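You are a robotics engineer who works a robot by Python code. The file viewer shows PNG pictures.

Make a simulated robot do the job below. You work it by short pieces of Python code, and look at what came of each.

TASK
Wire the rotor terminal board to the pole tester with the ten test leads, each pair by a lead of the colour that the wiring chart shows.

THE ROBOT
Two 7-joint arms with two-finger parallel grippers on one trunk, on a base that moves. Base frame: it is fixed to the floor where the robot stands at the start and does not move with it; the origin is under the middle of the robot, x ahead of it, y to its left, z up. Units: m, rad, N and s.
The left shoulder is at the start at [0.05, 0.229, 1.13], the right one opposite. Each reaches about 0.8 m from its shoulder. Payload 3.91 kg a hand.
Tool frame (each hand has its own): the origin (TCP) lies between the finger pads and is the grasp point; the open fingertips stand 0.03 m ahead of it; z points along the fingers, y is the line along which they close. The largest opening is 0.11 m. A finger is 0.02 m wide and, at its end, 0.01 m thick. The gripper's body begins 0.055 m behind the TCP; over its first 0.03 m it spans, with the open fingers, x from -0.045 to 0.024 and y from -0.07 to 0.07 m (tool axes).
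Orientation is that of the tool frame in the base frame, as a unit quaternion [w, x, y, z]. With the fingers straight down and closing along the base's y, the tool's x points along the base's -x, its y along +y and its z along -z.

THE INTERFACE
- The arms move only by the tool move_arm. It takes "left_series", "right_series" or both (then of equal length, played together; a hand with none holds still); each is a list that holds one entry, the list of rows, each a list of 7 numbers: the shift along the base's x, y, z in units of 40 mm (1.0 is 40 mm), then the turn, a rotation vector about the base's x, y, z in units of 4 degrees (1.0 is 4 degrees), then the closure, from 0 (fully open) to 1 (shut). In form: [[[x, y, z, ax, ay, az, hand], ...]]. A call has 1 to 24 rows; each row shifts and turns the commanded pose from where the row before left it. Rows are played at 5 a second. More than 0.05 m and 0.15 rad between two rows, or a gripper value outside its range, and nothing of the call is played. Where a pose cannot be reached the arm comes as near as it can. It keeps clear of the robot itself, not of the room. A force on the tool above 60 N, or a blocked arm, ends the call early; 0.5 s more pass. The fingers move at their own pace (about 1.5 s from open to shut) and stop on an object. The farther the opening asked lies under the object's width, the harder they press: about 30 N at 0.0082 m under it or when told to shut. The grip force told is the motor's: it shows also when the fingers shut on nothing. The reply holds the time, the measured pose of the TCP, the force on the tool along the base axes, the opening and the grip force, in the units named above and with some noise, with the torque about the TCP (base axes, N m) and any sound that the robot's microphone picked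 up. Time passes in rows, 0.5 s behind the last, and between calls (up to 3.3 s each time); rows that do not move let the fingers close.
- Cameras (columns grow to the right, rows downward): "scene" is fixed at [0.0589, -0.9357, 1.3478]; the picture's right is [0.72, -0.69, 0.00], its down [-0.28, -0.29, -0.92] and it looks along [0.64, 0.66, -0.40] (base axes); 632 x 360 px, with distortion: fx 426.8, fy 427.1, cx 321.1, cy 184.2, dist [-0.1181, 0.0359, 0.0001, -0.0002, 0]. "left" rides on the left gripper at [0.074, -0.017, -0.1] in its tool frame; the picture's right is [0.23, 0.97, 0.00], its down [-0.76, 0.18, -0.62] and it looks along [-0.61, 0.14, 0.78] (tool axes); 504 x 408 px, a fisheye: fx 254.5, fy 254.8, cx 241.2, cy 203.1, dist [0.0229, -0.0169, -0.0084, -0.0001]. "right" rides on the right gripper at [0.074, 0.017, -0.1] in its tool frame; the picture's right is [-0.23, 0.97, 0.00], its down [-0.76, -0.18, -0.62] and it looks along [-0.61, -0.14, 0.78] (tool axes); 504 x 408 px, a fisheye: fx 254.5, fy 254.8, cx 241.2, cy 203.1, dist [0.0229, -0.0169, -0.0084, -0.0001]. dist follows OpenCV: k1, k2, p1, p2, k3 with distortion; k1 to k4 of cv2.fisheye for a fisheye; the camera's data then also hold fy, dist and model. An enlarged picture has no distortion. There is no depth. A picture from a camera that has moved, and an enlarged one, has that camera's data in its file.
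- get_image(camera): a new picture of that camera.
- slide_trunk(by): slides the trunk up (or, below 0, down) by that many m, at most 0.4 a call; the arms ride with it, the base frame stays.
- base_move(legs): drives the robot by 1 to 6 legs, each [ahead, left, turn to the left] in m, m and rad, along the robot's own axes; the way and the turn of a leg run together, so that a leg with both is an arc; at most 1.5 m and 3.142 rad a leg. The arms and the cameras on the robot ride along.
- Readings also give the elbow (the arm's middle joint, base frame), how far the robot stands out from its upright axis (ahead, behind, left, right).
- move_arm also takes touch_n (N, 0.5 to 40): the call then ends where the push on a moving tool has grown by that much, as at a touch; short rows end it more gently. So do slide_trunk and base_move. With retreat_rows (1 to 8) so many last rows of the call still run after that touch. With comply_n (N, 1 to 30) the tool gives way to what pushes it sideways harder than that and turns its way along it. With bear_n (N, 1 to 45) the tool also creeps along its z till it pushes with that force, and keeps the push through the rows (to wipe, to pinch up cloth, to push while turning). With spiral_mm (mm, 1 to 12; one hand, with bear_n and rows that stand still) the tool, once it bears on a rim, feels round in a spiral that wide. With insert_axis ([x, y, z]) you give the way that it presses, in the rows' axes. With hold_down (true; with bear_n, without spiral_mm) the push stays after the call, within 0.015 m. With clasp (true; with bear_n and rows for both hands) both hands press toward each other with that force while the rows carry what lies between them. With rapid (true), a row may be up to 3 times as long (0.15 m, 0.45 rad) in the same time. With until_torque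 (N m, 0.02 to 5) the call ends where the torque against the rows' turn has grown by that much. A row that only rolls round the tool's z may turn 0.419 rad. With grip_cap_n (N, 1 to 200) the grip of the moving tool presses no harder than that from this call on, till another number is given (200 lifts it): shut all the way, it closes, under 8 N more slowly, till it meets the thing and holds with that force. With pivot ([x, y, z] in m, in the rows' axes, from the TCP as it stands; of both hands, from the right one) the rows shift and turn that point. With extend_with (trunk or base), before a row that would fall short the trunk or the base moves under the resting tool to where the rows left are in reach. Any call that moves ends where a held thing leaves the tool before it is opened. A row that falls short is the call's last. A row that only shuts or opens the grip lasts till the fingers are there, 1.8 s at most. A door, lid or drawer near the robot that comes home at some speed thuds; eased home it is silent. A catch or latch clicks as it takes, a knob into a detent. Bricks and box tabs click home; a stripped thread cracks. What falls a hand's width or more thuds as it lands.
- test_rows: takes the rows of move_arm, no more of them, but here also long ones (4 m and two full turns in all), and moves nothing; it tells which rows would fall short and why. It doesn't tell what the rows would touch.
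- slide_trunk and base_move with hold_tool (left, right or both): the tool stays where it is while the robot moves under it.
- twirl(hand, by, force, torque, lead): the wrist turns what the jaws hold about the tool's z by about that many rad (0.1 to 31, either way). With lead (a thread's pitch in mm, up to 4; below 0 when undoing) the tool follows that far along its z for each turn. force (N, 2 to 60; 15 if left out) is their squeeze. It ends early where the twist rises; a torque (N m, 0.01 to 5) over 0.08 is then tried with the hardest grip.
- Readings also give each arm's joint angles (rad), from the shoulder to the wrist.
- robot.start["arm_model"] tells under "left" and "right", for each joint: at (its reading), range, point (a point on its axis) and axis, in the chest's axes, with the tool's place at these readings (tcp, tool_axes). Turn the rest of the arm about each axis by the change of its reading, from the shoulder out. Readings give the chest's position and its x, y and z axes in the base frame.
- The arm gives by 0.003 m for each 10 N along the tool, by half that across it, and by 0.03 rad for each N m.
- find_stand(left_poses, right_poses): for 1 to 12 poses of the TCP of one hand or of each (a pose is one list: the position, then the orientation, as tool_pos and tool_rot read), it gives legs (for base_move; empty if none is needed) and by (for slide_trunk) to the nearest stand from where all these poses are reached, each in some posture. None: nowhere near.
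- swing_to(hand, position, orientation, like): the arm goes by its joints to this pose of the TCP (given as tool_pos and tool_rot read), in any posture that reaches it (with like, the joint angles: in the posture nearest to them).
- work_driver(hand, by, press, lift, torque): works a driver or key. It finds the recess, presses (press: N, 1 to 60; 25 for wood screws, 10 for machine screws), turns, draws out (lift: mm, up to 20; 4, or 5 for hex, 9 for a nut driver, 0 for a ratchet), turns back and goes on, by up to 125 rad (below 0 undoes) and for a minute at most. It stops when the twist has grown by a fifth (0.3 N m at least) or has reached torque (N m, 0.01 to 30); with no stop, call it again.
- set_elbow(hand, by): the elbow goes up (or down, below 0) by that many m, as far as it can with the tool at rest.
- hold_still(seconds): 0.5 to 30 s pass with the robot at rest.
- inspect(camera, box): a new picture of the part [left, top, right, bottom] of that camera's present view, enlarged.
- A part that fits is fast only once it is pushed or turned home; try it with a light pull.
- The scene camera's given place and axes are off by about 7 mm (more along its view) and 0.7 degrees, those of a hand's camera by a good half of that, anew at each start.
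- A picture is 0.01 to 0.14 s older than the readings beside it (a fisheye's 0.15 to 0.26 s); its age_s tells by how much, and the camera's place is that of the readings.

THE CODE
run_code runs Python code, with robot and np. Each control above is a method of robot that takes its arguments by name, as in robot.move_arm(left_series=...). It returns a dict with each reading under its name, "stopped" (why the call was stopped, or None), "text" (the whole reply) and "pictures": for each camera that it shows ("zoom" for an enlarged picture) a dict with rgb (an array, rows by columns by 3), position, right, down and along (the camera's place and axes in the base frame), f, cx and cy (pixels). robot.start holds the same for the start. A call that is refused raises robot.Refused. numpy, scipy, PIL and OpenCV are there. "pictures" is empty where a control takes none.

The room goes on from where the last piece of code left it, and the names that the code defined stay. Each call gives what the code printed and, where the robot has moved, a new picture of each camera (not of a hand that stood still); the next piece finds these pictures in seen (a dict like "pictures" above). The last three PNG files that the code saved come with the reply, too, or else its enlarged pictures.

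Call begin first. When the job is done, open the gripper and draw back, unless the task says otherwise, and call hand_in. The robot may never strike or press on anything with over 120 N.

Request:
begin()

```text
The code runs in /workdir/runs/start0.
t: 0.0
left_tool_pos: [0.3456, -0.0667, 1.2002]
left_tool_rot: [0.0, -0.001, 1.0, 0.001]
left_force: [-0.6, -0.4, 0.2]
left_ft_torque: [0.02, 0.0, -0.02]
left_gripper_width: 0.11
left_grip_force: 0.1
left_joint angles: [2.098, 0.017, -1.326, 1.398, -1.07, 1.876, -1.616]
left_elbow: [0.3168, 0.213, 1.2887]
right_tool_pos: [0.2752, -0.3127, 1.1763]
right_tool_rot: [-0.001, 0.0, 1.0, 0.0]
right_force: [-0.2, -0.1, 0.1]
right_ft_torque: [0.02, -0.01, 0.02]
right_gripper_width: 0.1101
right_grip_force: 0.1
right_joint angles: [0.058, 2.033, 0.597, 2.105, -0.817, 1.82, -2.375]
right_elbow: [0.0547, -0.5016, 1.2792]
trunk travel left (down, up): [-0.35, 0.153]
robot x, y, heading: [-0.0004, -0.0022, -0.0]
stands out: [0.394, 0.295, 0.295, 0.575]
chest position: [0.0, -0.0004, 1.1295]
chest axes: [[1.0, 0.0, 0.0], [0.0, 1.0, 0.0], [0.0, 0.0, 1.0]]
at 0 s; pictures: scene, right, left
```

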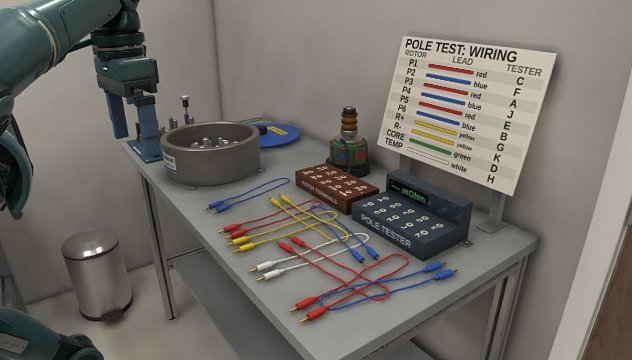

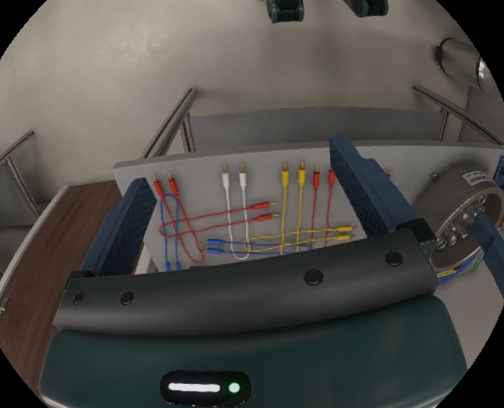

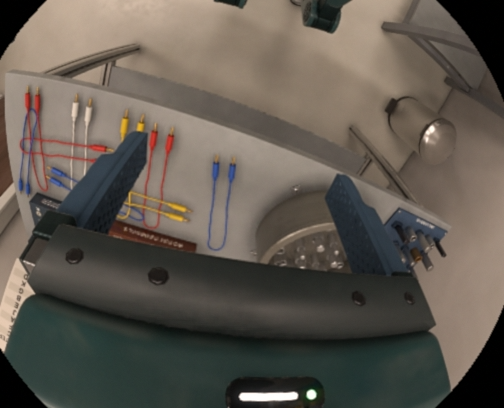

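```python
print(robot.start.keys())
for k,v in robot.start['pictures'].items():
    print(k, {a:b for a,b in v.items() if a!='rgb'})
print(robot.start['arm_model'])
r1=robot.inspect(camera='scene', box=[370,25,570,205])
r2=robot.inspect(camera='scene', box=[285,150,480,270])
r3=robot.inspect(camera='scene', box=[190,165,470,335])
print(r1['text'])
print({a:b for a,b in r1['pictures']['zoom'].items() if a!='rgb'}, r1['pictures']['zoom']['rgb'].shape)
```

```text
dict_keys(['stopped', 'text', 't', 'left_tool_pos', 'left_tool_rot', 'left_force', 'left_ft_torque', 'left_gripper_width', 'left_grip_force', 'left_joint angles', 'left_elbow', 'right_tool_pos', 'right_tool_rot', 'right_force', 'right_ft_torque', 'right_gripper_width', 'right_grip_force', 'right_joint angles', 'right_elbow', 'trunk travel left (down, up)', 'robot x, y, heading', 'stands out', 'chest position', 'chest axes', 'pictures', 'arm_model'])
scene {'position': array([ 0.0589, -0.9357,  1.3478]), 'right': array([ 0.7204, -0.6936,  0.    ]), 'down': array([-0.2786, -0.2894, -0.9158]), 'along': array([ 0.6352,  0.6597, -0.4017]), 'f': 426.8, 'cx': 321.1, 'cy': 184.2, 'fy': 427.1, 'dist': array([-1.181e-01,  3.590e-02,  1.000e-04, -2.000e-04,  0.000e+00]), 'model': 'radial', 'age_s': 0.127}
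right {'position': array([ 0.2014, -0.2964,  1.2773]), 'right': array([0.2281, 0.9736, 0.0011]), 'down': array([ 0.7609, -0.1791,  0.6237]), 'along': array([ 0.6074, -0.1414, -0.7817]), 'f': 254.5, 'cx': 241.2, 'cy': 203.1, 'fy': 254.8, 'dist': array([ 0.0229, -0.0169, -0.0084, -0.0001]), 'model': 'fisheye', 'age_s': 0.231}
left {'position': array([ 0.2725, -0.0845,  1.2992]), 'right': array([-2.278e-01,  9.737e-01,  3.000e-04]), 'down': array([0.7613, 0.1779, 0.6236]), 'along': array([ 0.6071,  0.1422, -0.7818]), 'f': 254.5, 'cx': 241.2, 'cy': 203.1, 'fy': 254.8, 'dist': array([ 0.0229, -0.0169, -0.0084, -0.0001]), 'model': 'fisheye', 'age_s': 0.215}
{'left': {'at': [2.09789, 0.0178, -1.32697, 1.39853, -1.06971, 1.87536, -1.6153], 'range': [[-1.15192, 2.96706], [-0.40143, 2.56563], [-2.56563, 2.56563], [0.03491, 2.51327], [-2.86234, 2.86234], [-2.00713, 2.00713], [-3.00197, 3.00197]], 'point': [[0.05, 0.1646, 0.0], [0.05, 0.229, 0.0], [0.1304, 0.2307, 0.0468], [0.3157, 0.2151, 0.1603], [0.3373, 0.1273, 0.1983], [0.3461, -0.0671, 0.2595], [0.3461, -0.0671, 0.2045]], 'axis': [[0.0, -1.0, 0.0], [-0.5031, 0.0, 0.8642], [-0.8641, -0.0178, -0.503], [0.4919, -0.2414, -0.8365], [-0.0432, 0.9529, -0.3003], [0.999, 0.0453, 0.0001], [-0.0002, 0.0004, 1.0]], 'slides': [False, False, False, False, False, False, False], 'tcp': [0.3461, -0.0671, 0.0695], 'tool_axes': [[-1.0, -0.0007, -0.0002], [-0.0007, 1.0, -0.0004], [0.0002, -0.0004, -1.0]]}, 'right': {'at': [0.05847, 2.03296, 0.5969, 2.10504, -0.81681, 1.82003, -2.37452], 'range': [[-1.15192, 2.96706], [-0.40143, 2.56563], [-2.56563, 2.56563], [0.03491, 2.51327], [-2.86234, 2.86234], [-2.00713, 2.00713], [-3.00197, 3.00197]], 'point': [[0.05, -0.1646, 0.0], [0.05, -0.229, 0.0], [0.0476, -0.3122, 0.0414], [0.0579, -0.5015, 0.149], [0.1326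, -0.4498, 0.186], [0.2751, -0.3129, 0.2364], [0.2751, -0.3128, 0.1814]], 'axis': [[0.0, -1.0, 0.0], [-0.9983, 0.0, -0.0584], [-0.026, -0.8951, 0.4452], [-0.6044, 0.3688, 0.7062], [0.6985, 0.6715, 0.2471], [-0.693, 0.7209, -0.0002], [0.0005, 0.0002, -1.0]], 'slides': [False, False, False, False, False, False, False], 'tcp': [0.2752, -0.3128, 0.0464], 'tool_axes': [[-1.0, 0.0013, -0.0005], [0.0013, 1.0, 0.0002], [0.0005, 0.0002, -1.0]]}}
1.89 times; it has an f, cx and cy of its own
{'position': array([ 0.0589, -0.9357,  1.3478]), 'right': array([ 0.7204, -0.6936,  0.    ]), 'down': array([-0.2786, -0.2894, -0.9158]), 'along': array([ 0.6352,  0.6597, -0.4017]), 'f': 804.6, 'cx': 21.8, 'cy': 316.7, 'age_s': 0.127} (357, 632, 3)
at 0 s; pictures: 002_zoom.png, 003_zoom.png, 004_zoom.png
```

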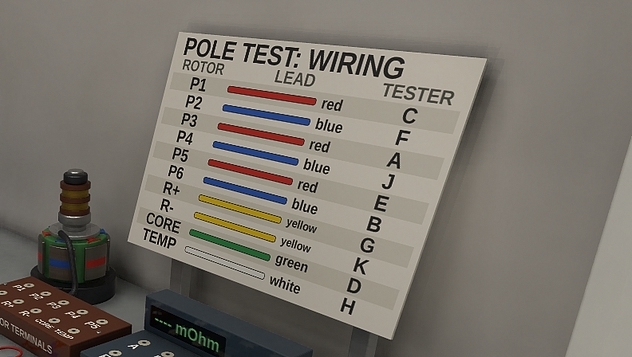

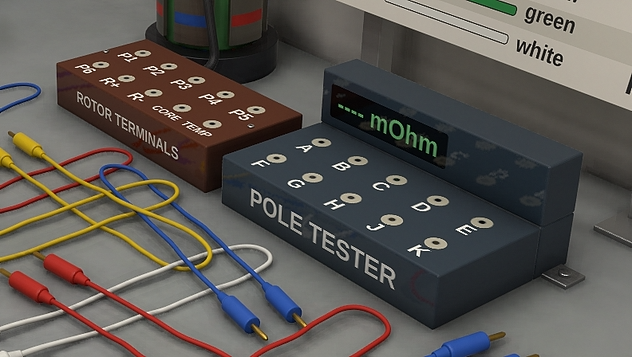

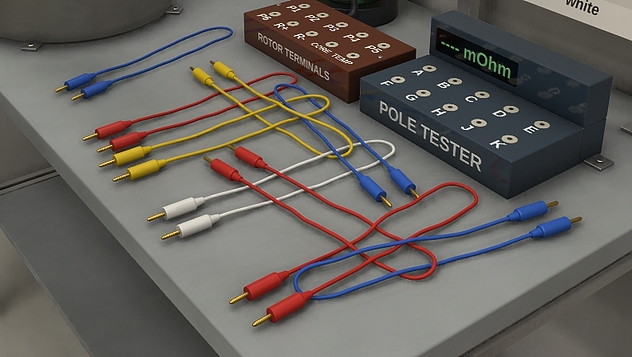

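```python
import cv2, numpy as np
from PIL import Image
from scipy.spatial.transform import Rotation as Rot
np.set_printoptions(precision=4, suppress=True, linewidth=160)
def camR(c):
    R=np.array([c['right'],c['down'],c['along']],float).T
    u,s,vt=np.linalg.svd(R); return u@vt
def K(c): return np.array([[c['f'],0,c['cx']],[0,c.get('fy',c['f']),c['cy']],[0,0,1.]])
def rayc(c,uv):
    uv=np.array(uv,float).reshape(-1,1,2)
    m=c.get('model')
    if m=='fisheye':
        x=(uv[:,0,0]-c['cx'])/c['f']; y=(uv[:,0,1]-c['cy'])/c['fy']
        td=np.hypot(x,y); k=c['dist']; t=td.copy()
        for i in range(20):
            t=td/(1+k[0]*t**2+k[1]*t**4+k[2]*t**6+k[3]*t**8)
        s=np.sin(t)/np.maximum(td,1e-9)
        d=np.c_[x*s,y*s,np.cos(t)]
    elif m=='radial':
        p=cv2.undistortPoints(uv,K(c),np.array(c['dist']))[:,0]
        d=np.c_[p,np.ones(len(p))]
    else:
        d=np.c_[(uv[:,0,0]-c['cx'])/c['f'],(uv[:,0,1]-c['cy'])/c.get('fy',c['f']),np.ones(len(uv))]
    return d/np.linalg.norm(d,axis=1)[:,None]
def ray(c,uv):
    return rayc(c,uv)@camR(c).T
def projc(c,p):
    m=c.get('model')
    if m=='fisheye':
        r=np.hypot(p[:,0],p[:,1]); t=np.arctan2(r,p[:,2]); k=c['dist']
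        td=t*(1+k[0]*t**2+k[1]*t**4+k[2]*t**6+k[3]*t**8)
        s=td/np.maximum(r,1e-9)
        return np.c_[c['cx']+c['f']*p[:,0]*s, c['cy']+c['fy']*p[:,1]*s]
    if m=='radial':
        return cv2.projectPoints(p,np.zeros(3),np.zeros(3),K(c),np.array(c['dist']))[0][:,0]
    return np.c_[c['cx']+c['f']*p[:,0]/p[:,2], c['cy']+c.get('fy',c['f'])*p[:,1]/p[:,2]]
def proj(c,P):
    P=np.array(P,float).reshape(-1,3)
    return projc(c,(P-c['position'])@camR(c))
def onz(c,uv,z):
    d=ray(c,uv); t=(z-c['position'][2])/d[:,2]
    return c['position']+d*t[:,None]
def tri(obs):
    A=np.zeros((3,3)); b=np.zeros(3)
    for c,uv in obs:
        d=ray(c,uv)[0]; M=np.eye(3)-np.outer(d,d); A+=M; b+=M@c['position']
    P=np.linalg.solve(A,b)
    return P,[np.round(proj(c,P)[0]-uv,1).tolist() for c,uv in obs]
S=robot.start['pictures']
print(tri([(S['scene'],(305,319)),(S['right'],(157,179)),(S['left'],(28,91))]))
print(tri([(S['scene'],(206,209)),(S['left'],(216,155))]))
print(tri([(S['scene'],(252,270)),(S['right'],(242,165)),(S['left'],(91,98))]))
r1=robot.inspect(camera='scene', box=[110,80,330,200])
r2=robot.inspect(camera='scene', box=[130,220,420,360])
r3=robot.inspect(camera='scene', box=[380,30,560,200])
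```

```text
(array([ 0.4222, -0.5198,  0.8612]), [[-0.0, 0.2], [0.6, -1.6], [-1.0, 1.3]])
(array([ 0.4961, -0.0794,  0.8794]), [[0.6, -0.4], [0.3, -0.9]])
(array([ 0.4351, -0.3465,  0.861 ]), [[-1.7, 2.0], [1.4, -0.8], [-2.2, 2.7]])
at 0 s; pictures: 005_zoom.png, 006_zoom.png, 007_zoom.png
```

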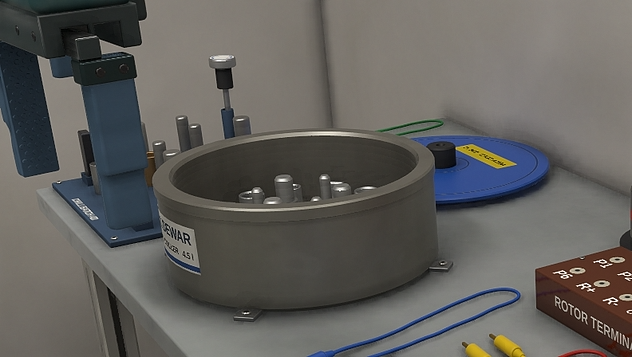

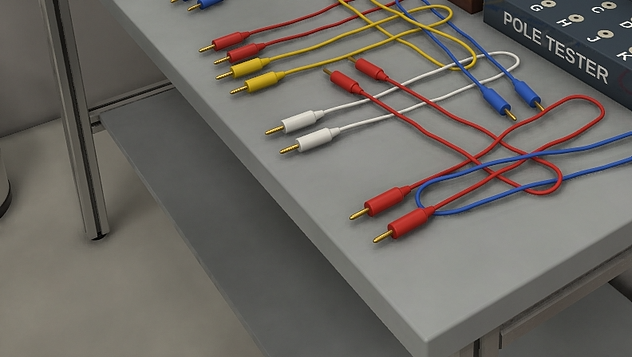

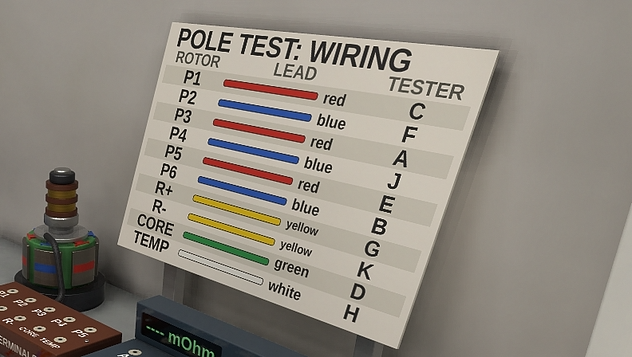

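```python
ST={'last':robot.start}
def q2R(q): return Rot.from_quat([q[1],q[2],q[3],q[0]]).as_matrix()
def R2q(R):
    q=Rot.from_matrix(R).as_quat(); return [float(q[3]),float(q[0]),float(q[1]),float(q[2])]
def upd(r):
    ST['last']=r; return r
def pose(h,r=None):
    r=r or ST['last']; return np.array(r[h+'_tool_pos'],float), q2R(r[h+'_tool_rot'])
GR={'left':0.0,'right':0.0}
def rv(v): return Rot.from_rotvec(v).as_matrix()
def Rx(d): return rv([np.radians(d),0,0])
def Ry(d): return rv([0,np.radians(d),0])
def Rz(d): return rv([0,0,np.radians(d)])
RD=np.diag([-1.,1,-1])
def mkrows(p0,R0,p1,R1,g,step=0.04,astep=0.12,n=None):
    dp=np.array(p1)-p0; dr=Rot.from_matrix(R1@R0.T).as_rotvec()
    if n is None: n=int(max(1,np.ceil(np.linalg.norm(dp)/step),np.ceil(np.linalg.norm(dr)/astep)))
    return [list(map(float,np.r_[dp/n/0.04,np.degrees(dr)/n/4,g])) for i in range(n)]
def brief(r,h):
    p,R=pose(h,r)
    print(h,'t',r['t'],'pos',p,'z',R[:,2].round(3),'y',R[:,1].round(3),'F',r[h+'_force'],'w',r[h+'_gripper_width'],'gf',r[h+'_grip_force'],'stop',r['stopped'])
def play(h,rows,**kw):
    r=None
    for i in range(0,len(rows),24):
        r=upd(robot.move_arm(**{h+'_series':[rows[i:i+24]]},**kw))
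        if r['stopped']: break
    return r
def goto(h,p1,R1=None,g=None,step=0.04,astep=0.12,quiet=False,**kw):
    p0,R0=pose(h)
    if R1 is None: R1=R0
    if g is not None: GR[h]=g
    r=play(h,mkrows(p0,R0,p1,R1,GR[h],step,astep),**kw)
    if not quiet: brief(r,h)
    return r
def test(h,p1,R1):
    p0,R0=pose(h)
    r=robot.test_rows(**{h+'_series':[mkrows(p0,R0,p1,R1,GR[h],n=12)]})
    return r['text']
def save(name,img,s=1):
    if s!=1: img=cv2.resize(img,None,fx=s,fy=s,interpolation=cv2.INTER_CUBIC)
    Image.fromarray(img).save(name)
print(test('left',[0.50,0.15,1.2],Ry(20)@RD))
print(test('right',[0.52,-0.35,1.15],Ry(20)@RD))
print((Ry(20)@RD))
```

```text
every row is in reach
right hand would fall short: row 12 (row 12: joint 2, 6 at its end (1 is at the shoulder); short by 0.016 m and 0.017 rad; another posture of the arm reaches the last pose; with extend_with the robot looks for a place from which the rows are in reach)
[[-0.9397  0.     -0.342 ]
 [ 0.      1.      0.    ]
 [ 0.342   0.     -0.9397]]
at 0 s; pictures: scene
```

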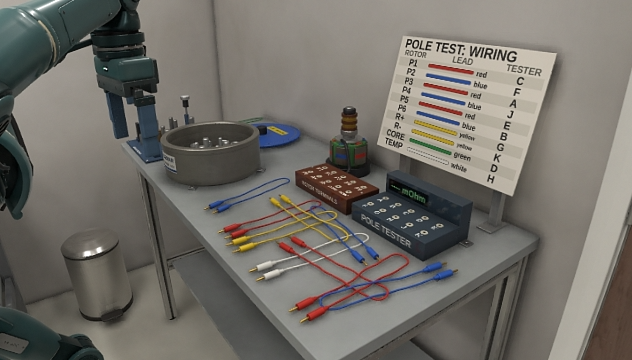

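```python
print(test('left',[0.55,0.2,1.2],RD))
print(test('right',[0.48,-0.35,1.12],RD))
r=goto('left',[0.55,0.2,1.2],RD)
r=goto('right',[0.48,-0.35,1.12],RD)
print(r['text'])
```

```text
every row is in reach
every row is in reach
left t 2.3 pos [0.5511 0.2006 1.1981] z [-0.002 -0.    -1.   ] y [-0.002  1.     0.   ] F [0.2, 0.0, 0.6] w 0.11 gf 0.0 stop None
right t 4.0 pos [ 0.4795 -0.3489  1.1191] z [-0.004  0.002 -1.   ] y [0.    1.    0.002] F [0.6, -0.4, -0.9] w 0.1101 gf 0.0 stop None
t: 4.0
left_tool_pos: [0.5509, 0.2001, 1.198]
left_tool_rot: [0.0, -0.001, 1.0, 0.001]
left_force: [0.0, 0.9, -0.3]
left_ft_torque: [-0.04, -0.01, 0.01]
left_gripper_width: 0.11
left_grip_force: 0.1
left_joint angles: [2.136, 0.387, -1.773, 0.911, -1.164, 1.902, -2.602]
left_elbow: [0.2992, 0.3285, 1.2828]
right_tool_pos: [0.4795, -0.3489, 1.1191]
right_tool_rot: [-0.002, 0.0, 1.0, 0.001]
right_force: [0.6, -0.4, -0.9]
right_ft_torque: [-0.03, 0.03, 0.03]
right_gripper_width: 0.1101
right_grip_force: 0.0
right_joint angles: [-0.621, 2.347, 0.679, 1.459, -0.955, 1.548, -2.775]
right_elbow: [0.1956, -0.4421, 1.3058]
right joints allow a turn about the tool's z of: [5.934, -0.175]
trunk travel left (down, up): [-0.35, 0.153]
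robot x, y, heading: [-0.0004, -0.0022, -0.0]
stands out: [0.598, 0.295, 0.395, 0.513]
chest position: [-0.0002, -0.0, 1.1297]
chest axes: [[1.0, -0.0001, 0.0002], [0.0001, 1.0, 0.0], [-0.0002, 0.0, 1.0]]
at 4 s; pictures: scene, right, left
```

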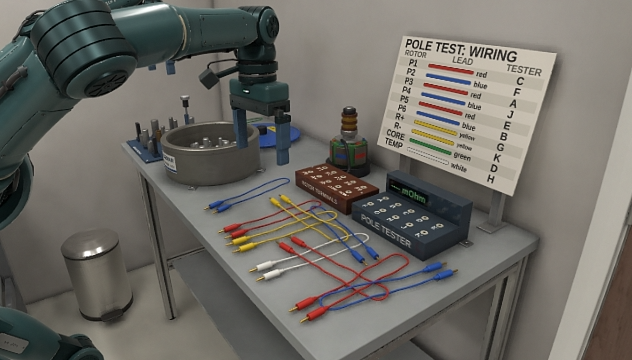

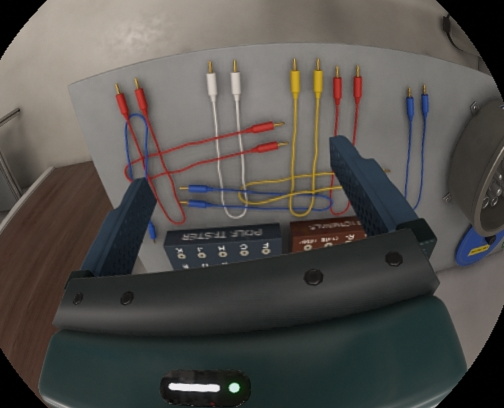

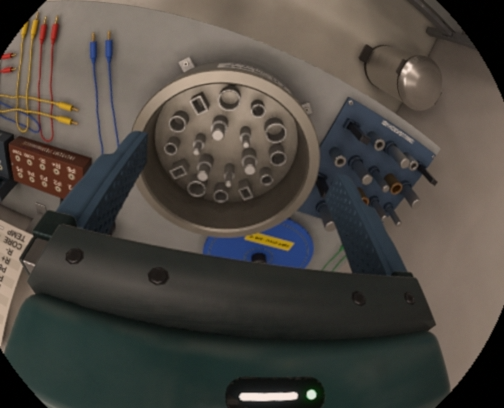

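```python
V={}
V['r0']=seen['right']; V['l0']=seen['left']; V['s0']=seen['scene']
print(onz(seen['left'],[(335,255),(345,250)],0.86))
print(onz(seen['right'],[(165,230),(280,223),(290,222),(355,216)],0.9))
print(test('left',[0.66,0.42,1.15],Ry(-15)@RD))
print(test('right',[0.62,-0.35,1.10],Ry(-10)@RD))
```

```text
[[0.9407 0.5624 0.86  ]
 [0.9157 0.5823 0.86  ]]
[[ 0.6805 -0.5369  0.9   ]
 [ 0.7094 -0.334   0.9   ]
 [ 0.7113 -0.3167  0.9   ]
 [ 0.7267 -0.198   0.9   ]]
left hand would fall short: row 8, 9, 10, 11, 12 (row 8: joint 7 at its end (1 is at the shoulder); short by 0.007 m and 0.0 rad; the last pose is in reach with the trunk moved by 0.05 m; with extend_with the robot looks for a place from which the rows are in reach)
every row is in reach
at 4 s; pictures: scene
```

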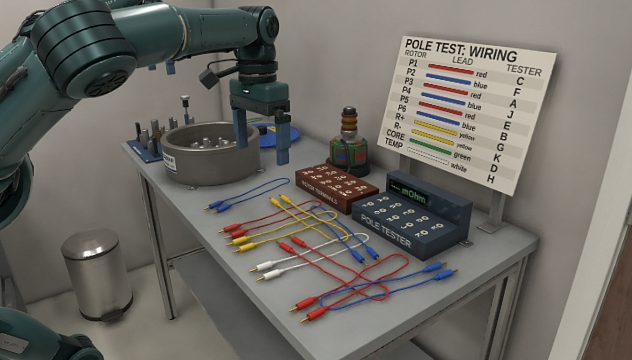

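```python
def ortho(c,z,x0,x1,y0,y1,res=0.001,grid=0.05,name=None):
    # picture up = +x, left = +y
    xs=np.arange(x1,x0,-res); ys=np.arange(y1,y0,-res)
    X,Y=np.meshgrid(xs,ys,indexing='ij')
    P=np.c_[X.ravel(),Y.ravel(),np.full(X.size,z)]
    uv=proj(c,P).astype(np.float32)
    img=cv2.remap(np.ascontiguousarray(c['rgb']),uv[:,0].reshape(X.shape),uv[:,1].reshape(X.shape),cv2.INTER_CUBIC)
    if grid:
        for x in np.arange(np.ceil(x0/grid)*grid,x1,grid):
            i=int(round((x1-x)/res)); cv2.line(img,(0,i),(8,i),(255,255,0),1); cv2.putText(img,'%.2f'%x,(10,i+4),0,0.35,(255,255,0),1)
            for y in np.arange(np.ceil(y0/grid)*grid,y1,grid):
                j=int(round((y1-y)/res)); cv2.circle(img,(j,i),1,(0,255,255),-1)
        for y in np.arange(np.ceil(y0/grid)*grid,y1,grid):
            j=int(round((y1-y)/res)); cv2.putText(img,'%.2f'%y,(j-16,12),0,0.35,(255,255,0),1)
    if name: save(name,img)
    return img
r=goto('left',[0.68,0.33,1.18],Rz(20)@Ry(-15)@RD)
r=goto('right',[0.62,-0.35,1.10],Ry(-10)@RD)
V['r1']=r['pictures']['right']; V['l1']=robot.get_image(camera='left')['pictures']['left']
ortho(V['r0'],0.865,0.35,0.85,-0.7,0.1,name='o1.png')
ortho(V['l1'],0.865,0.45,1.1,0.0,0.8,name='o2.png');
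```

```text
left t 7.7 pos [0.6423 0.2902 1.1846] z [ 0.173  0.049 -0.984] y [-0.242  0.97   0.006] F [-0.8, -0.7, 0.1] w 0.11 gf 0.0 stop None
right t 9.0 pos [ 0.6194 -0.3507  1.1004] z [ 0.171  0.004 -0.985] y [0.002 1.    0.004] F [0.3, -0.3, -0.7] w 0.1101 gf 0.0 stop None
Traceback (most recent call last):
  File "code6", line 20, in <module>
    V['r1']=r['pictures']['right']; V['l1']=robot.get_image(camera='left')['pictures']['left']
            ~~~~~~~~~~~~~^^^^^^^^^
KeyError: 'right'
at 9 s; pictures: scene, right, left
```

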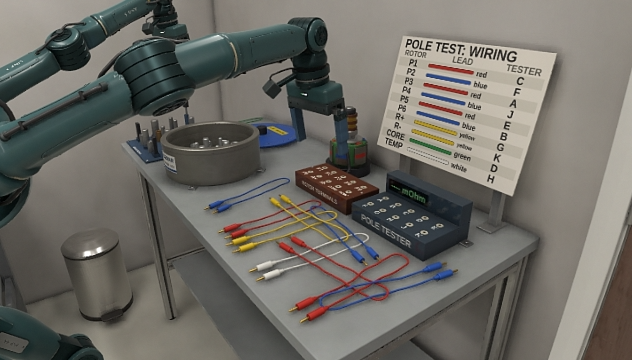

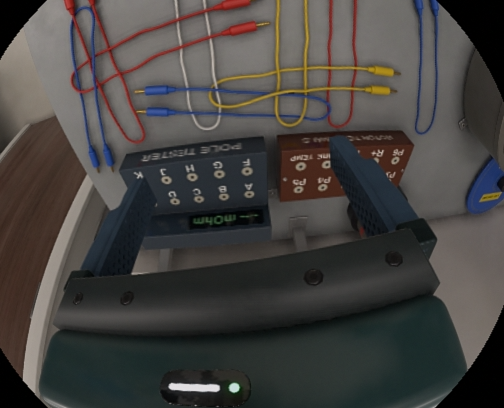

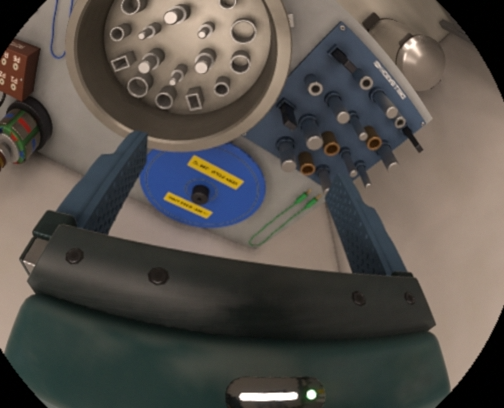

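```python
V['r1']=seen['right']; V['l1']=seen['left']
ortho(V['r0'],0.865,0.35,0.85,-0.7,0.1,name='o1.png')
ortho(V['l1'],0.865,0.45,1.15,0.0,0.8,name='o2.png');
z=robot.inspect(camera='left', box=[230,150,360,260])
save('z.png',z['pictures']['zoom']['rgb'])
```

```text
at 9 s; pictures: o1.png, o2.png, z.png
```

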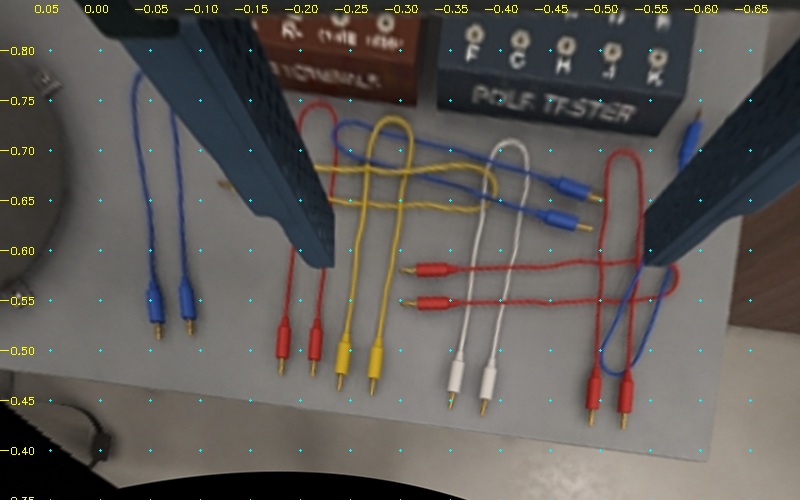

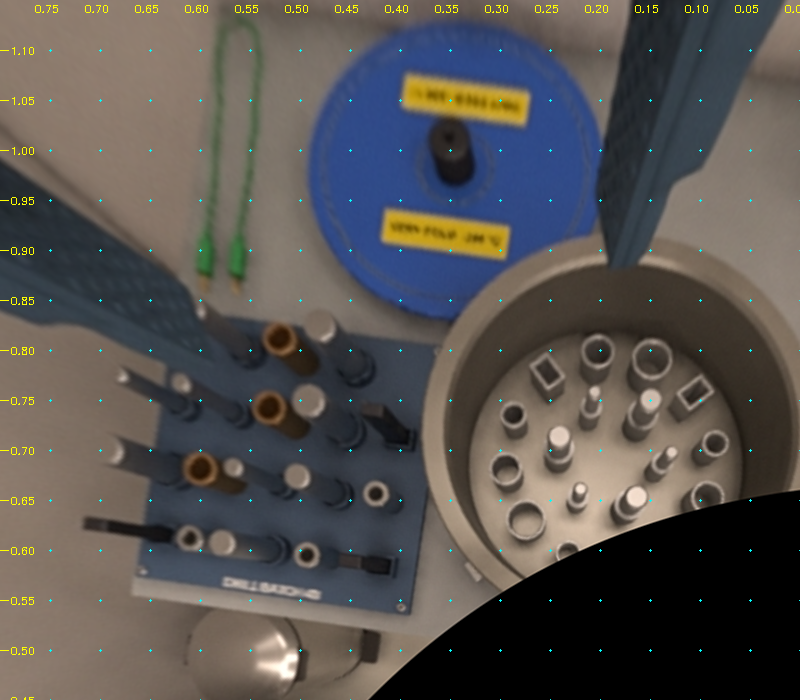

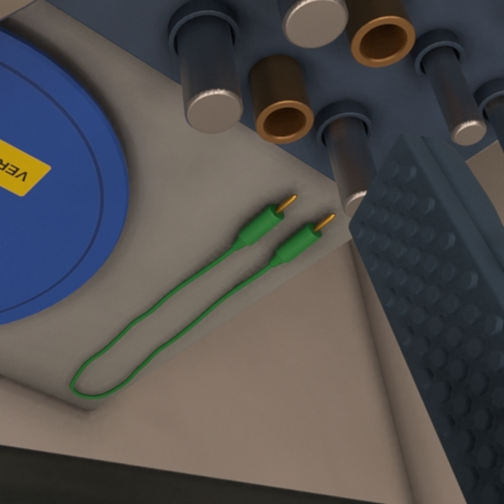

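```python
AM=robot.start['arm_model']
def fk_chest(h,q,full=False):
    m=AM[h]; R=np.eye(3); t=np.zeros(3); pts=[];axs=[]
    for i in range(7):
        a=np.array(m['axis'][i]); a=a/np.linalg.norm(a); p=np.array(m['point'][i])
        pts.append(R@p+t); axs.append(R@a)
        Ri=rv(a*(q[i]-m['at'][i])); t=t+R@(p-Ri@p); R=R@Ri
    P=R@np.array(m['tcp'])+t; Rt=R@np.array(m['tool_axes']).T
    if full: return P,Rt,np.array(pts),np.array(axs)
    return P,Rt
def chest(r=None):
    r=r or ST['last']; return np.array(r['chest position']), np.array(r['chest axes']).T
r=ST['last']
for h in ('left','right'):
    P,Rt,pts,axs=fk_chest(h,r[h+'_joint angles'],True); c,Rc=chest()
    print(h,Rc@P+c,pose(h)[0],np.degrees(Rot.from_matrix(Rc@Rt@pose(h)[1].T).as_rotvec()))
    print(np.linalg.norm(pts[3]-pts[1]),np.linalg.norm(pts[5]-pts[3]),np.linalg.norm(P-pts[5]))
z1=robot.inspect(camera='right', box=[120,60,220,160])
z2=robot.inspect(camera='right', box=[260,110,360,210])
z3=robot.inspect(camera='scene', box=[280,270,385,330])
print(z1['text'])
```

```text
left [0.6413 0.2919 1.1845] [0.6425 0.2903 1.1844] [-0.0794 -0.0166  0.0327]
0.3106218279594419 0.3006691651195293 0.18999999377598686
right [ 0.6189 -0.3519  1.1001] [ 0.6194 -0.3507  1.1004] [-0.0316 -0.038   0.1163]
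0.31067609194568196 0.30064087708887594 0.1900000620799311
3.86 times; it has an f, cx and cy of its own
at 9 s; pictures: 023_zoom.png, 024_zoom.png, 025_zoom.png
```

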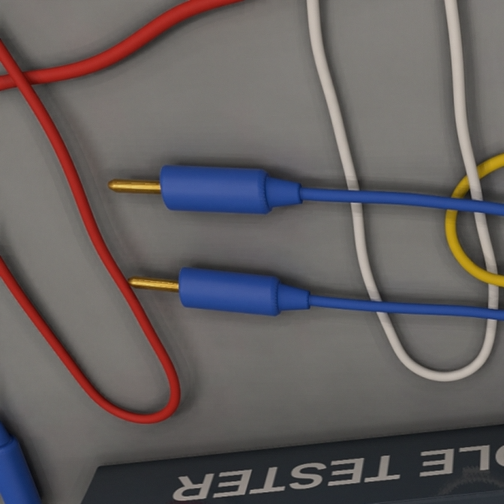

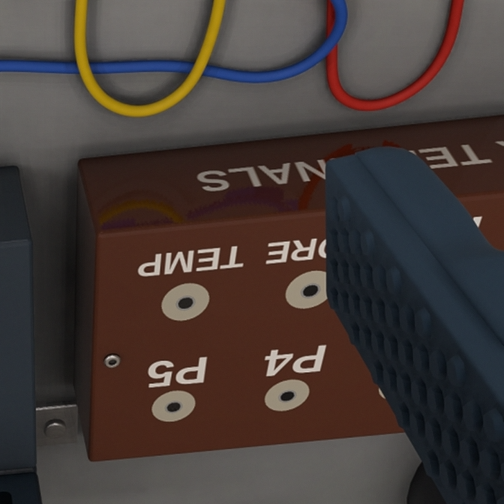

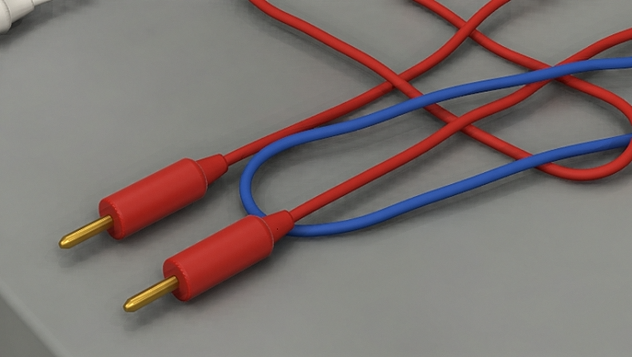

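```python
from scipy.optimize import least_squares
LIM={h:np.array(AM[h]['range']) for h in AM}
def ik(h,P,R,q0,c=None,Rc=None,iters=150,center=0.3):
    if c is None: c,Rc=chest()
    Pc=Rc.T@(np.array(P)-c); Rt=Rc.T@R; q=np.array(q0,float); L=LIM[h]
    for it in range(iters):
        p,r_,pts,axs=fk_chest(h,q,True)
        e=np.r_[Pc-p,0.3*Rot.from_matrix(Rt@r_.T).as_rotvec()]
        J=np.vstack([np.cross(axs,p-pts).T,0.3*axs.T])
        Ji=J.T@np.linalg.inv(J@J.T+1e-4*np.eye(6))
        lo=np.maximum(q-L[:,0],0.02); hi=np.maximum(L[:,1]-q,0.02)
        g=np.exp(-lo/0.25)-np.exp(-hi/0.25); g[3]*=0.5
        dq=Ji@e+(np.eye(7)-Ji@J)@(center*g if it<iters-15 else 0*g)
        m=np.abs(dq).max()
        if m>0.3: dq*=0.3/m
        q=np.clip(q+dq,L[:,0],L[:,1])
    p,r_,pts,axs=fk_chest(h,q,True)
    err=np.linalg.norm(np.r_[Pc-p,0.3*Rot.from_matrix(Rt@r_.T).as_rotvec()])
    return q,err,np.minimum(q-L[:,0],L[:,1]-q).min(),Rc@pts[3]+c
def toolR(zdir,xhint):
    z=np.array(zdir,float); z/=np.linalg.norm(z); x=np.array(xhint,float); x-=z*(x@z); x/=np.linalg.norm(x)
    return np.c_[x,np.cross(z,x),z]
UP=np.array([0,0,1.])
def hd(deg): return np.array([np.cos(np.radians(deg)),np.sin(np.radians(deg)),0])
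def pickR(pindir_deg,alpha=45):
    a=np.radians(alpha); d=hd(pindir_deg); return toolR(np.cos(a)*d-np.sin(a)*UP,UP)
def insR(yaw_deg,alpha=45):
    a=np.radians(alpha); d=hd(yaw_deg); return toolR(np.sin(a)*d-np.cos(a)*UP,-UP)
cases={'R1':([.46,-.52,.868],pickR(175)),'W':([.47,-.37,.868],pickR(172)),'R2':([.51,-.2,.868],pickR(175)),'B1':([.55,-.07,.868],pickR(180)),
'R3':([.56,-.33,.868],pickR(90)),'Y2':([.68,-.15,.868],pickR(85)),'B2':([.64,-.46,.868],pickR(-100)),'B3':([.71,-.6,.868],pickR(-15)),
'iP1':([.82,-.16,.93],insR(-8)),'iTEMP':([.76,-.28,.93],insR(-8)),'iE':([.78,-.54,.93],insR(-8)),'iF':([.76,-.37,.93],insR(-8))}
seeds=[np.array(ST['last']['right_joint angles'])]
s=seeds[0].copy(); s[4]+=np.pi; s[5]*=-1; s[6]+=np.pi; seeds.append(s); print(seeds)
for c in ([0.12,-0.12,1.25],):
  for k,(P,R) in cases.items():
    P=np.array(P)-0.022*R[:,2]
    for s in seeds:
        q,e,m,el=ik('right',P,R,s,np.array(c),Rz(-8))
        print(k,q.round(2),'err %.3f marg %.2f'%(e,m),el.round(2))
```

```text
[array([-1.061,  2.564,  0.99 ,  0.848, -1.098,  1.478, -2.976]), array([-1.061 ,  2.564 ,  0.99  ,  0.848 ,  2.0436, -1.478 ,  0.1656])]
R1 [-1.15  2.57  0.39  1.15 -0.63  1.44 -3.  ] err 0.183 marg 0.00 [ 0.36 -0.55  1.34]
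R1 [-1.15  2.57  0.33  1.15  2.55 -1.41  0.04] err 0.176 marg 0.00 [ 0.36 -0.55  1.34]
W [-1.15  2.57  0.56  1.33 -0.58  1.33 -2.74] err 0.207 marg 0.00 [ 0.36 -0.55  1.34]
W [-1.15  2.57  0.56  1.33  2.56 -1.33  0.4 ] err 0.208 marg 0.00 [ 0.36 -0.55  1.34]
R2 [-1.15  2.57  0.8   1.32 -0.56  1.3  -2.49] err 0.333 marg 0.00 [ 0.36 -0.54  1.35]
R2 [-1.15  2.57  0.8   1.32  2.57 -1.31  0.65] err 0.333 marg 0.00 [ 0.36 -0.54  1.35]
B1 [-1.15  2.57  0.92  1.24 -0.55  1.3  -2.39] err 0.461 marg 0.00 [ 0.36 -0.54  1.35]
B1 [-1.15  2.57  0.93  1.25  2.58 -1.3   0.76] err 0.461 marg 0.00 [ 0.36 -0.54  1.35]
R3 [-1.15  2.57  0.37  1.46  0.39  0.72 -2.38] err 0.158 marg 0.00 [ 0.36 -0.55  1.34]
R3 [-1.15  2.45  0.67  1.52  2.86 -0.65  1.16] err 0.209 marg 0.00 [ 0.34 -0.57  1.34]
Y2 [-1.15  2.57  0.69  1.32  0.29  0.5  -2.  ] err 0.344 marg 0.00 [ 0.36 -0.55  1.34]
Y2 [-1.15  2.57  0.9   1.36  2.86 -0.46  1.52] err 0.353 marg 0.00 [ 0.36 -0.54  1.35]
B2 [-1.15  2.57  0.7   1.22 -1.54  1.39 -3.  ] err 0.434 marg 0.00 [ 0.36 -0.55  1.34]
B2 [-1.15  2.57  0.68  1.26  1.55 -1.37 -0.43] err 0.301 marg 0.00 [ 0.36 -0.55  1.34]
B3 [-1.15  2.49  0.37  1.28 -2.86  0.17 -3.  ] err 0.368 marg 0.00 [ 0.35 -0.57  1.34]
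B3 [-1.15  2.57  0.26  1.3  -0.03 -0.3  -0.48] err 0.182 marg 0.00 [ 0.36 -0.55  1.34]
iP1 [-1.15  2.57  0.93  1.47 -2.39  0.95 -1.11] err 0.448 marg 0.00 [ 0.36 -0.54  1.35]
iP1 [-1.15  2.57  0.93  1.47  0.75 -0.95  2.04] err 0.449 marg 0.00 [ 0.36 -0.54  1.35]
iTEMP [-1.15  2.57  0.8   1.56 -2.47  0.81 -1.15] err 0.284 marg 0.00 [ 0.36 -0.54  1.35]
iTEMP [-1.15  2.57  0.8   1.56  0.67 -0.81  1.99] err 0.284 marg 0.00 [ 0.36 -0.54  1.35]
iE [-1.15  2.57  0.45  1.17 -2.33  0.17 -1.44] err 0.172 marg 0.00 [ 0.36 -0.55  1.34]
iE [-1.15  2.57  0.45  1.17  0.81 -0.17  1.71] err 0.172 marg 0.00 [ 0.36 -0.55  1.34]
iF [-1.15  2.57  0.68  1.49 -2.48  0.62 -1.21] err 0.211 marg 0.00 [ 0.36 -0.55  1.34]
iF [-1.15  2.57  0.68  1.49  0.66 -0.62  1.93] err 0.211 marg 0.00 [ 0.36 -0.55  1.34]
at 9 s; pictures: none, as the robot has not moved
```

```python
seeds=[np.array([1.5,0.5,-1.5,1.2,-1.1,1.5,-2.5]),np.array([1.5,0.5,-1.5,1.2,2.0,-1.5,0.5]),np.array([1.0,0.5,-0.5,1.2,0.,0.5,0.])]
for c in ([0.12,-0.12,1.25],):
  for k,(P,R) in cases.items():
    P=np.array(P)-0.022*R[:,2]
    for s in seeds:
        q,e,m,el=ik('right',P,R,s,np.array(c),Rz(-8))
        print(k,q.round(2),'err %.3f marg %.2f'%(e,m),el.round(2))
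```

```text
R1 [ 1.29  0.67 -1.91  0.99 -1.27  1.78 -2.9 ] err 0.000 marg 0.11 [ 0.35 -0.56  1.17]
R1 [ 1.34  0.65 -2.01  0.99  1.94 -1.74  0.23] err 0.000 marg 0.26 [ 0.36 -0.56  1.18]
R1 [ 1.29  0.67 -1.91  0.99 -1.27  1.78 -2.9 ] err 0.000 marg 0.11 [ 0.35 -0.56  1.17]
W [ 1.31  0.47 -1.93  1.14 -1.11  1.67 -2.54] err 0.000 marg 0.33 [ 0.39 -0.52  1.17]
W [ 1.31  0.47 -1.94  1.14  2.04 -1.67  0.6 ] err 0.000 marg 0.34 [ 0.39 -0.51  1.17]
W [ 1.31  0.47 -1.93  1.14 -1.11  1.67 -2.54] err 0.000 marg 0.33 [ 0.39 -0.52  1.17]
R2 [ 1.24 -0.05 -1.88  0.68 -1.06  1.75 -2.48] err 0.000 marg 0.26 [ 0.43 -0.36  1.14]
R2 [ 1.23 -0.05 -1.85  0.68  2.05 -1.76  0.67] err 0.000 marg 0.25 [ 0.43 -0.36  1.14]
R2 [ 1.24 -0.05 -1.88  0.68 -1.06  1.75 -2.48] err 0.000 marg 0.26 [ 0.43 -0.36  1.14]
B1 [ 1.21 -0.28 -1.73  0.33 -1.19  1.84 -2.49] err 0.094 marg 0.12 [ 0.42 -0.29  1.14]
B1 [ 1.2  -0.28 -1.69  0.33  1.91 -1.85  0.66] err 0.095 marg 0.12 [ 0.42 -0.29  1.14]
B1 [ 1.18 -0.4  -1.67  0.03 -1.31  1.9  -2.64] err 0.108 marg 0.00 [ 0.41 -0.25  1.14]
R3 [ 1.    0.8  -1.44  1.37 -1.06  1.   -1.51] err 0.000 marg 1.01 [ 0.3  -0.59  1.13]
R3 [ 0.86  0.78 -1.21  1.37  1.93 -1.1   1.68] err 0.000 marg 0.91 [ 0.29 -0.58  1.1 ]
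R3 [ 0.89  0.78 -1.26  1.37 -1.18  1.08 -1.47] err 0.000 marg 0.93 [ 0.29 -0.58  1.11]
Y2 [ 1.11  0.15 -1.47  0.77 -1.1   0.94 -1.37] err 0.000 marg 0.56 [ 0.41 -0.42  1.11]
Y2 [ 1.04  0.14 -1.28  0.77  1.84 -1.01  1.81] err 0.000 marg 0.54 [ 0.4  -0.42  1.1 ]
Y2 [ 1.09  0.15 -1.42  0.77 -1.16  0.96 -1.36] err 0.000 marg 0.55 [ 0.41 -0.42  1.11]
B2 [ 1.43  0.07 -2.37  0.8  -1.65  1.47 -3.  ] err 0.252 marg 0.00 [ 0.44 -0.4   1.19]
B2 [ 1.27  0.17 -1.9   0.79  1.04 -1.65 -0.76] err 0.000 marg 0.36 [ 0.42 -0.43  1.15]
B2 [ 1.27  0.17 -1.9   0.79  1.04 -1.65 -0.76] err 0.000 marg 0.36 [ 0.42 -0.43  1.15]
B3 [ 1.12  0.86 -1.61  1.18  0.68 -0.5  -2.1 ] err 0.000 marg 0.90 [ 0.3  -0.6   1.15]
B3 [ 1.11  0.86 -1.6   1.18  0.68 -0.51 -2.11] err 0.000 marg 0.89 [ 0.3  -0.6   1.15]
B3 [ 1.05  0.86 -1.49  1.18 -2.46  0.53  0.96] err 0.000 marg 0.40 [ 0.29 -0.6   1.14]
iP1 [ 1.32 -0.25 -1.84  0.52 -2.29  0.81 -1.93] err 0.000 marg 0.15 [ 0.43 -0.3   1.17]
iP1 [ 1.22 -0.25 -1.49  0.52  0.55 -0.87  1.11] err 0.000 marg 0.16 [ 0.43 -0.3   1.15]
iP1 [ 1.21 -0.25 -1.46  0.52  0.53 -0.88  1.1 ] err 0.000 marg 0.15 [ 0.43 -0.3   1.15]
iTEMP [ 1.44  0.27 -1.94  1.29 -2.47  0.91 -1.62] err 0.000 marg 0.39 [ 0.43 -0.46  1.2 ]
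iTEMP [ 1.16  0.31 -1.49  1.28  0.47 -1.06  1.24] err 0.000 marg 0.71 [ 0.4  -0.47  1.13]
iTEMP [ 0.97  0.27 -1.17  1.28  0.3  -1.13  1.04] err 0.000 marg 0.67 [ 0.38 -0.45  1.08]
iE [ 1.36  0.68 -1.79  1.05 -2.11  0.5  -2.35] err 0.000 marg 0.65 [ 0.36 -0.57  1.19]
iE [ 1.15  0.68 -1.37  1.05  0.89 -0.64  0.61] err 0.000 marg 1.01 [ 0.34 -0.56  1.15]
iE [ 0.86  0.54 -0.72  1.05  0.63 -0.84  0.31] err 0.000 marg 0.95 [ 0.33 -0.53  1.08]
iF [ 1.41  0.49 -1.87  1.34 -2.48  0.81 -1.77] err 0.000 marg 0.38 [ 0.39 -0.52  1.2 ]
iF [ 1.15  0.51 -1.45  1.34  0.53 -0.94  1.12] err 0.000 marg 0.91 [ 0.37 -0.52  1.14]
iF [ 0.84  0.4  -0.93  1.34  0.33 -1.07  0.8 ] err 0.000 marg 0.80 [ 0.35 -0.49  1.06]
at 9 s; pictures: none, as the robot has not moved
```

```python
def uv_(P):
    P=np.array(P); return np.c_[P[...,:2]@hd(-8)[:2],P[...,:2]@hd(82)[:2]]
# left leg foot & right leg foot
print('left foot',onz(S['scene'],[(171,318)],0.0),onz(S['right'],[(417,87)],0.0))
print('right foot',onz(S['right'],[(193,90)],0.0))
for z in (0.1,0.2,0.3,0.4):
    print(z,uv_(onz(S['right'],[(191,116),(300,108),(440,112)],z)).round(3).tolist(),uv_(onz(S['scene'],[(172,262),(250,355)],z)).round(3).tolist())
print('edge',uv_(onz(S['right'],[(113,167),(200,152),(300,145),(450,146)],0.855)))
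print('wheel',onz(S['right'],[(285,22),(372,15)],0.05),onz(S['left'],[(322,32),(232,6)],0.05))
z=robot.inspect(camera='scene', box=[0,200,260,360])
best=[]
for cx in (0.12,0.15):
  for cy in (-0.08,-0.02,0.04):
    for cz in (1.15,1.25):
      ms=[]
      for k,(P,R) in cases.items():
        P=np.array(P)-0.022*R[:,2]
        s=np.array([1.2,0.4,-1.5,1.2,0.6,-0.9,1.1]) if k[0]=='i' or k=='B3' else np.array([1.3,0.4,-1.9,1.1,1.8,-1.6,0.5])
        q,e,m,el=ik('right',P,R,s,np.array([cx,cy,cz]),Rz(-8),iters=60)
        ms.append(round(m if e<0.002 else -e,2))
      print(cx,cy,cz,dict(zip(cases,map(float,ms))))
```

```text
left foot [[0.6121 0.6462 0.    ]] [[0.6018 0.6376 0.    ]]
right foot [[ 0.4329 -0.5974  0.    ]]
0.1 [[0.618, -0.542], [0.623, -0.016], [0.615, 0.848]] [[0.637, 1.025], [0.676, 0.221]]
0.2 [[0.586, -0.519], [0.59, -0.037], [0.583, 0.753]] [[0.601, 0.869], [0.637, 0.13]]
0.3 [[0.554, -0.495], [0.558, -0.059], [0.551, 0.659]] [[0.565, 0.713], [0.598, 0.038]]
0.4 [[0.522, -0.472], [0.525, -0.08], [0.52, 0.564]] [[0.529, 0.557], [0.559, -0.053]]
edge [[ 0.457  -0.551 ]
 [ 0.4481 -0.3609]
 [ 0.4496 -0.1748]
 [ 0.4539  0.1942]]
wheel [[ 0.1991 -0.0946  0.05  ]
 [ 0.1918  0.3415  0.05  ]] [[ 0.1686  0.277   0.05  ]
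 [ 0.1645 -0.1513  0.05  ]]
0.12 -0.08 1.15 {'R1': 0.14, 'W': 0.24, 'R2': 0.23, 'B1': -0.07, 'R3': 0.73, 'Y2': 0.76, 'B2': 0.3, 'B3': 0.67, 'iP1': 0.39, 'iTEMP': 0.85, 'iE': 1.08, 'iF': 0.97}
0.12 -0.08 1.25 {'R1': 0.24, 'W': 0.32, 'R2': 0.26, 'B1': -0.07, 'R3': 0.78, 'Y2': 0.63, 'B2': 0.4, 'B3': 0.72, 'iP1': 0.31, 'iTEMP': 0.81, 'iE': 0.91, 'iF': 0.99}
0.12 -0.02 1.15 {'R1': 0.1, 'W': 0.2, 'R2': 0.22, 'B1': 0.01, 'R3': 0.69, 'Y2': 0.84, 'B2': 0.34, 'B3': 0.31, 'iP1': 0.56, 'iTEMP': 0.92, 'iE': 0.88, 'iF': 1.06}
0.12 -0.02 1.25 {'R1': 0.19, 'W': 0.28, 'R2': 0.27, 'B1': -0.02, 'R3': 0.74, 'Y2': 0.72, 'B2': 0.46, 'B3': 0.01, 'iP1': 0.48, 'iTEMP': 0.93, 'iE': 0.67, 'iF': 1.08}
0.12 0.04 1.15 {'R1': 0.05, 'W': 0.15, 'R2': 0.2, 'B1': 0.08, 'R3': 0.59, 'Y2': 0.79, 'B2': 0.4, 'B3': -0.06, 'iP1': 0.7, 'iTEMP': 1.01, 'iE': 0.55, 'iF': 1.15}
0.12 0.04 1.25 {'R1': -0.02, 'W': 0.24, 'R2': 0.25, 'B1': -0.01, 'R3': 0.64, 'Y2': 0.66, 'B2': 0.55, 'B3': -0.2, 'iP1': 0.63, 'iTEMP': 1.04, 'iE': -0.0, 'iF': 1.14}
0.15 -0.08 1.15 {'R1': 0.16, 'W': 0.28, 'R2': 0.29, 'B1': 0.08, 'R3': 0.73, 'Y2': 0.85, 'B2': 0.3, 'B3': 0.75, 'iP1': 0.48, 'iTEMP': 0.79, 'iE': 1.18, 'iF': 0.9}
0.15 -0.08 1.25 {'R1': 0.28, 'W': 0.36, 'R2': 0.34, 'B1': -0.06, 'R3': 0.78, 'Y2': 0.75, 'B2': 0.37, 'B3': 0.73, 'iP1': 0.42, 'iTEMP': 0.88, 'iE': 1.11, 'iF': 1.03}
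0.15 -0.02 1.15 {'R1': 0.13, 'W': 0.23, 'R2': 0.28, 'B1': 0.15, 'R3': 0.67, 'Y2': 0.84, 'B2': 0.32, 'B3': 0.42, 'iP1': 0.64, 'iTEMP': 0.88, 'iE': 1.08, 'iF': 0.94}
0.15 -0.02 1.25 {'R1': 0.24, 'W': 0.32, 'R2': 0.33, 'B1': 0.11, 'R3': 0.72, 'Y2': 0.85, 'B2': 0.42, 'B3': 0.49, 'iP1': 0.58, 'iTEMP': 1.01, 'iE': 0.91, 'iF': 1.07}
0.15 0.04 1.15 {'R1': 0.1, 'W': 0.18, 'R2': 0.25, 'B1': 0.18, 'R3': 0.63, 'Y2': 0.8, 'B2': 0.37, 'B3': -0.02, 'iP1': 0.78, 'iTEMP': 0.92, 'iE': 0.83, 'iF': 1.02}
0.15 0.04 1.25 {'R1': 0.19, 'W': 0.28, 'R2': 0.31, 'B1': 0.2, 'R3': 0.69, 'Y2': 0.84, 'B2': 0.5, 'B3': 0.47, 'iP1': 0.72, 'iTEMP': 1.05, 'iE': 0.6, 'iF': 1.14}
at 9 s; pictures: 026_zoom.png
```

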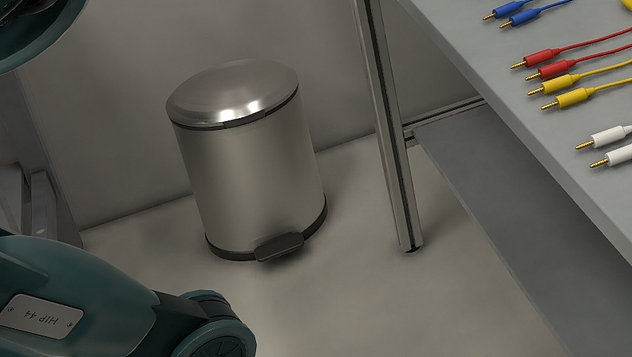

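```python
r=goto('right',[0.42,-0.38,1.15],RD)
r=goto('left',[0.42,0.25,1.15],RD)
r=upd(robot.slide_trunk(by=0.12)); print(r['chest position'])
q,e,m,el=ik('right',[0.42,-0.38,1.2],RD,[1.3,0.5,-1.9,1.5,2.0,-1.6,0.5]); print(q,e,m,el)
try:
    r=upd(robot.swing_to(hand='right',position=[0.42,-0.38,1.2],orientation=R2q(RD),like=list(map(float,q))))
    print(r['text'])
except robot.Refused as ex: print('refused',ex)
```

```text
right t 10.7 pos [ 0.4218 -0.3786  1.1504] z [ 0.01  -0.008 -1.   ] y [-0.004  1.    -0.008] F [0.6, 1.1, 0.6] w 0.1101 gf 0.0 stop None
left t 13.2 pos [0.4208 0.2515 1.1526] z [ 0.01  0.   -1.  ] y [-0.002  1.    -0.   ] F [-0.7, -0.8, -0.1] w 0.11 gf 0.1 stop None
[-0.0003, 0.0001, 1.2524]
[ 2.2112  1.2011 -1.9258  1.7444  1.8338 -1.7747  0.5298] 2.421490863604283e-16 0.23244645932497732 [ 0.1577 -0.5112  1.3241]
t: 21.9
left_tool_pos: [0.4194, 0.2513, 1.2732]
left_tool_rot: [0.003, -0.002, 1.0, 0.0]
left_force: [0.5, 0.4, 0.2]
left_ft_torque: [0.02, -0.01, 0.02]
left_gripper_width: 0.11
left_grip_force: 0.0
left_joint angles: [2.36, 0.866, -1.929, 1.731, -1.049, 1.749, -2.318]
left_elbow: [0.2078, 0.4538, 1.3972]
right_tool_pos: [0.4214, -0.3792, 1.1999]
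right_tool_rot: [0.002, -0.001, 1.0, 0.0]
right_force: [0.4, -0.6, 0.4]
right_ft_torque: [-0.03, 0.01, 0.02]
right_gripper_width: 0.1101
right_grip_force: 0.0
right_joint angles: [2.147, 1.208, -1.838, 1.742, 1.815, -1.803, 0.534]
right_elbow: [0.1608, -0.513, 1.3149]
trunk travel left (down, up): [-0.472, 0.031]
robot x, y, heading: [-0.0004, -0.0022, -0.0]
stands out: [0.467, 0.295, 0.523, 0.576]
chest position: [0.0, 0.0006, 1.2504]
chest axes: [[1.0, 0.0, 0.0001], [0.0, 1.0, 0.0], [-0.0001, 0.0, 1.0]]
at 22 s; pictures: scene, right, left
```

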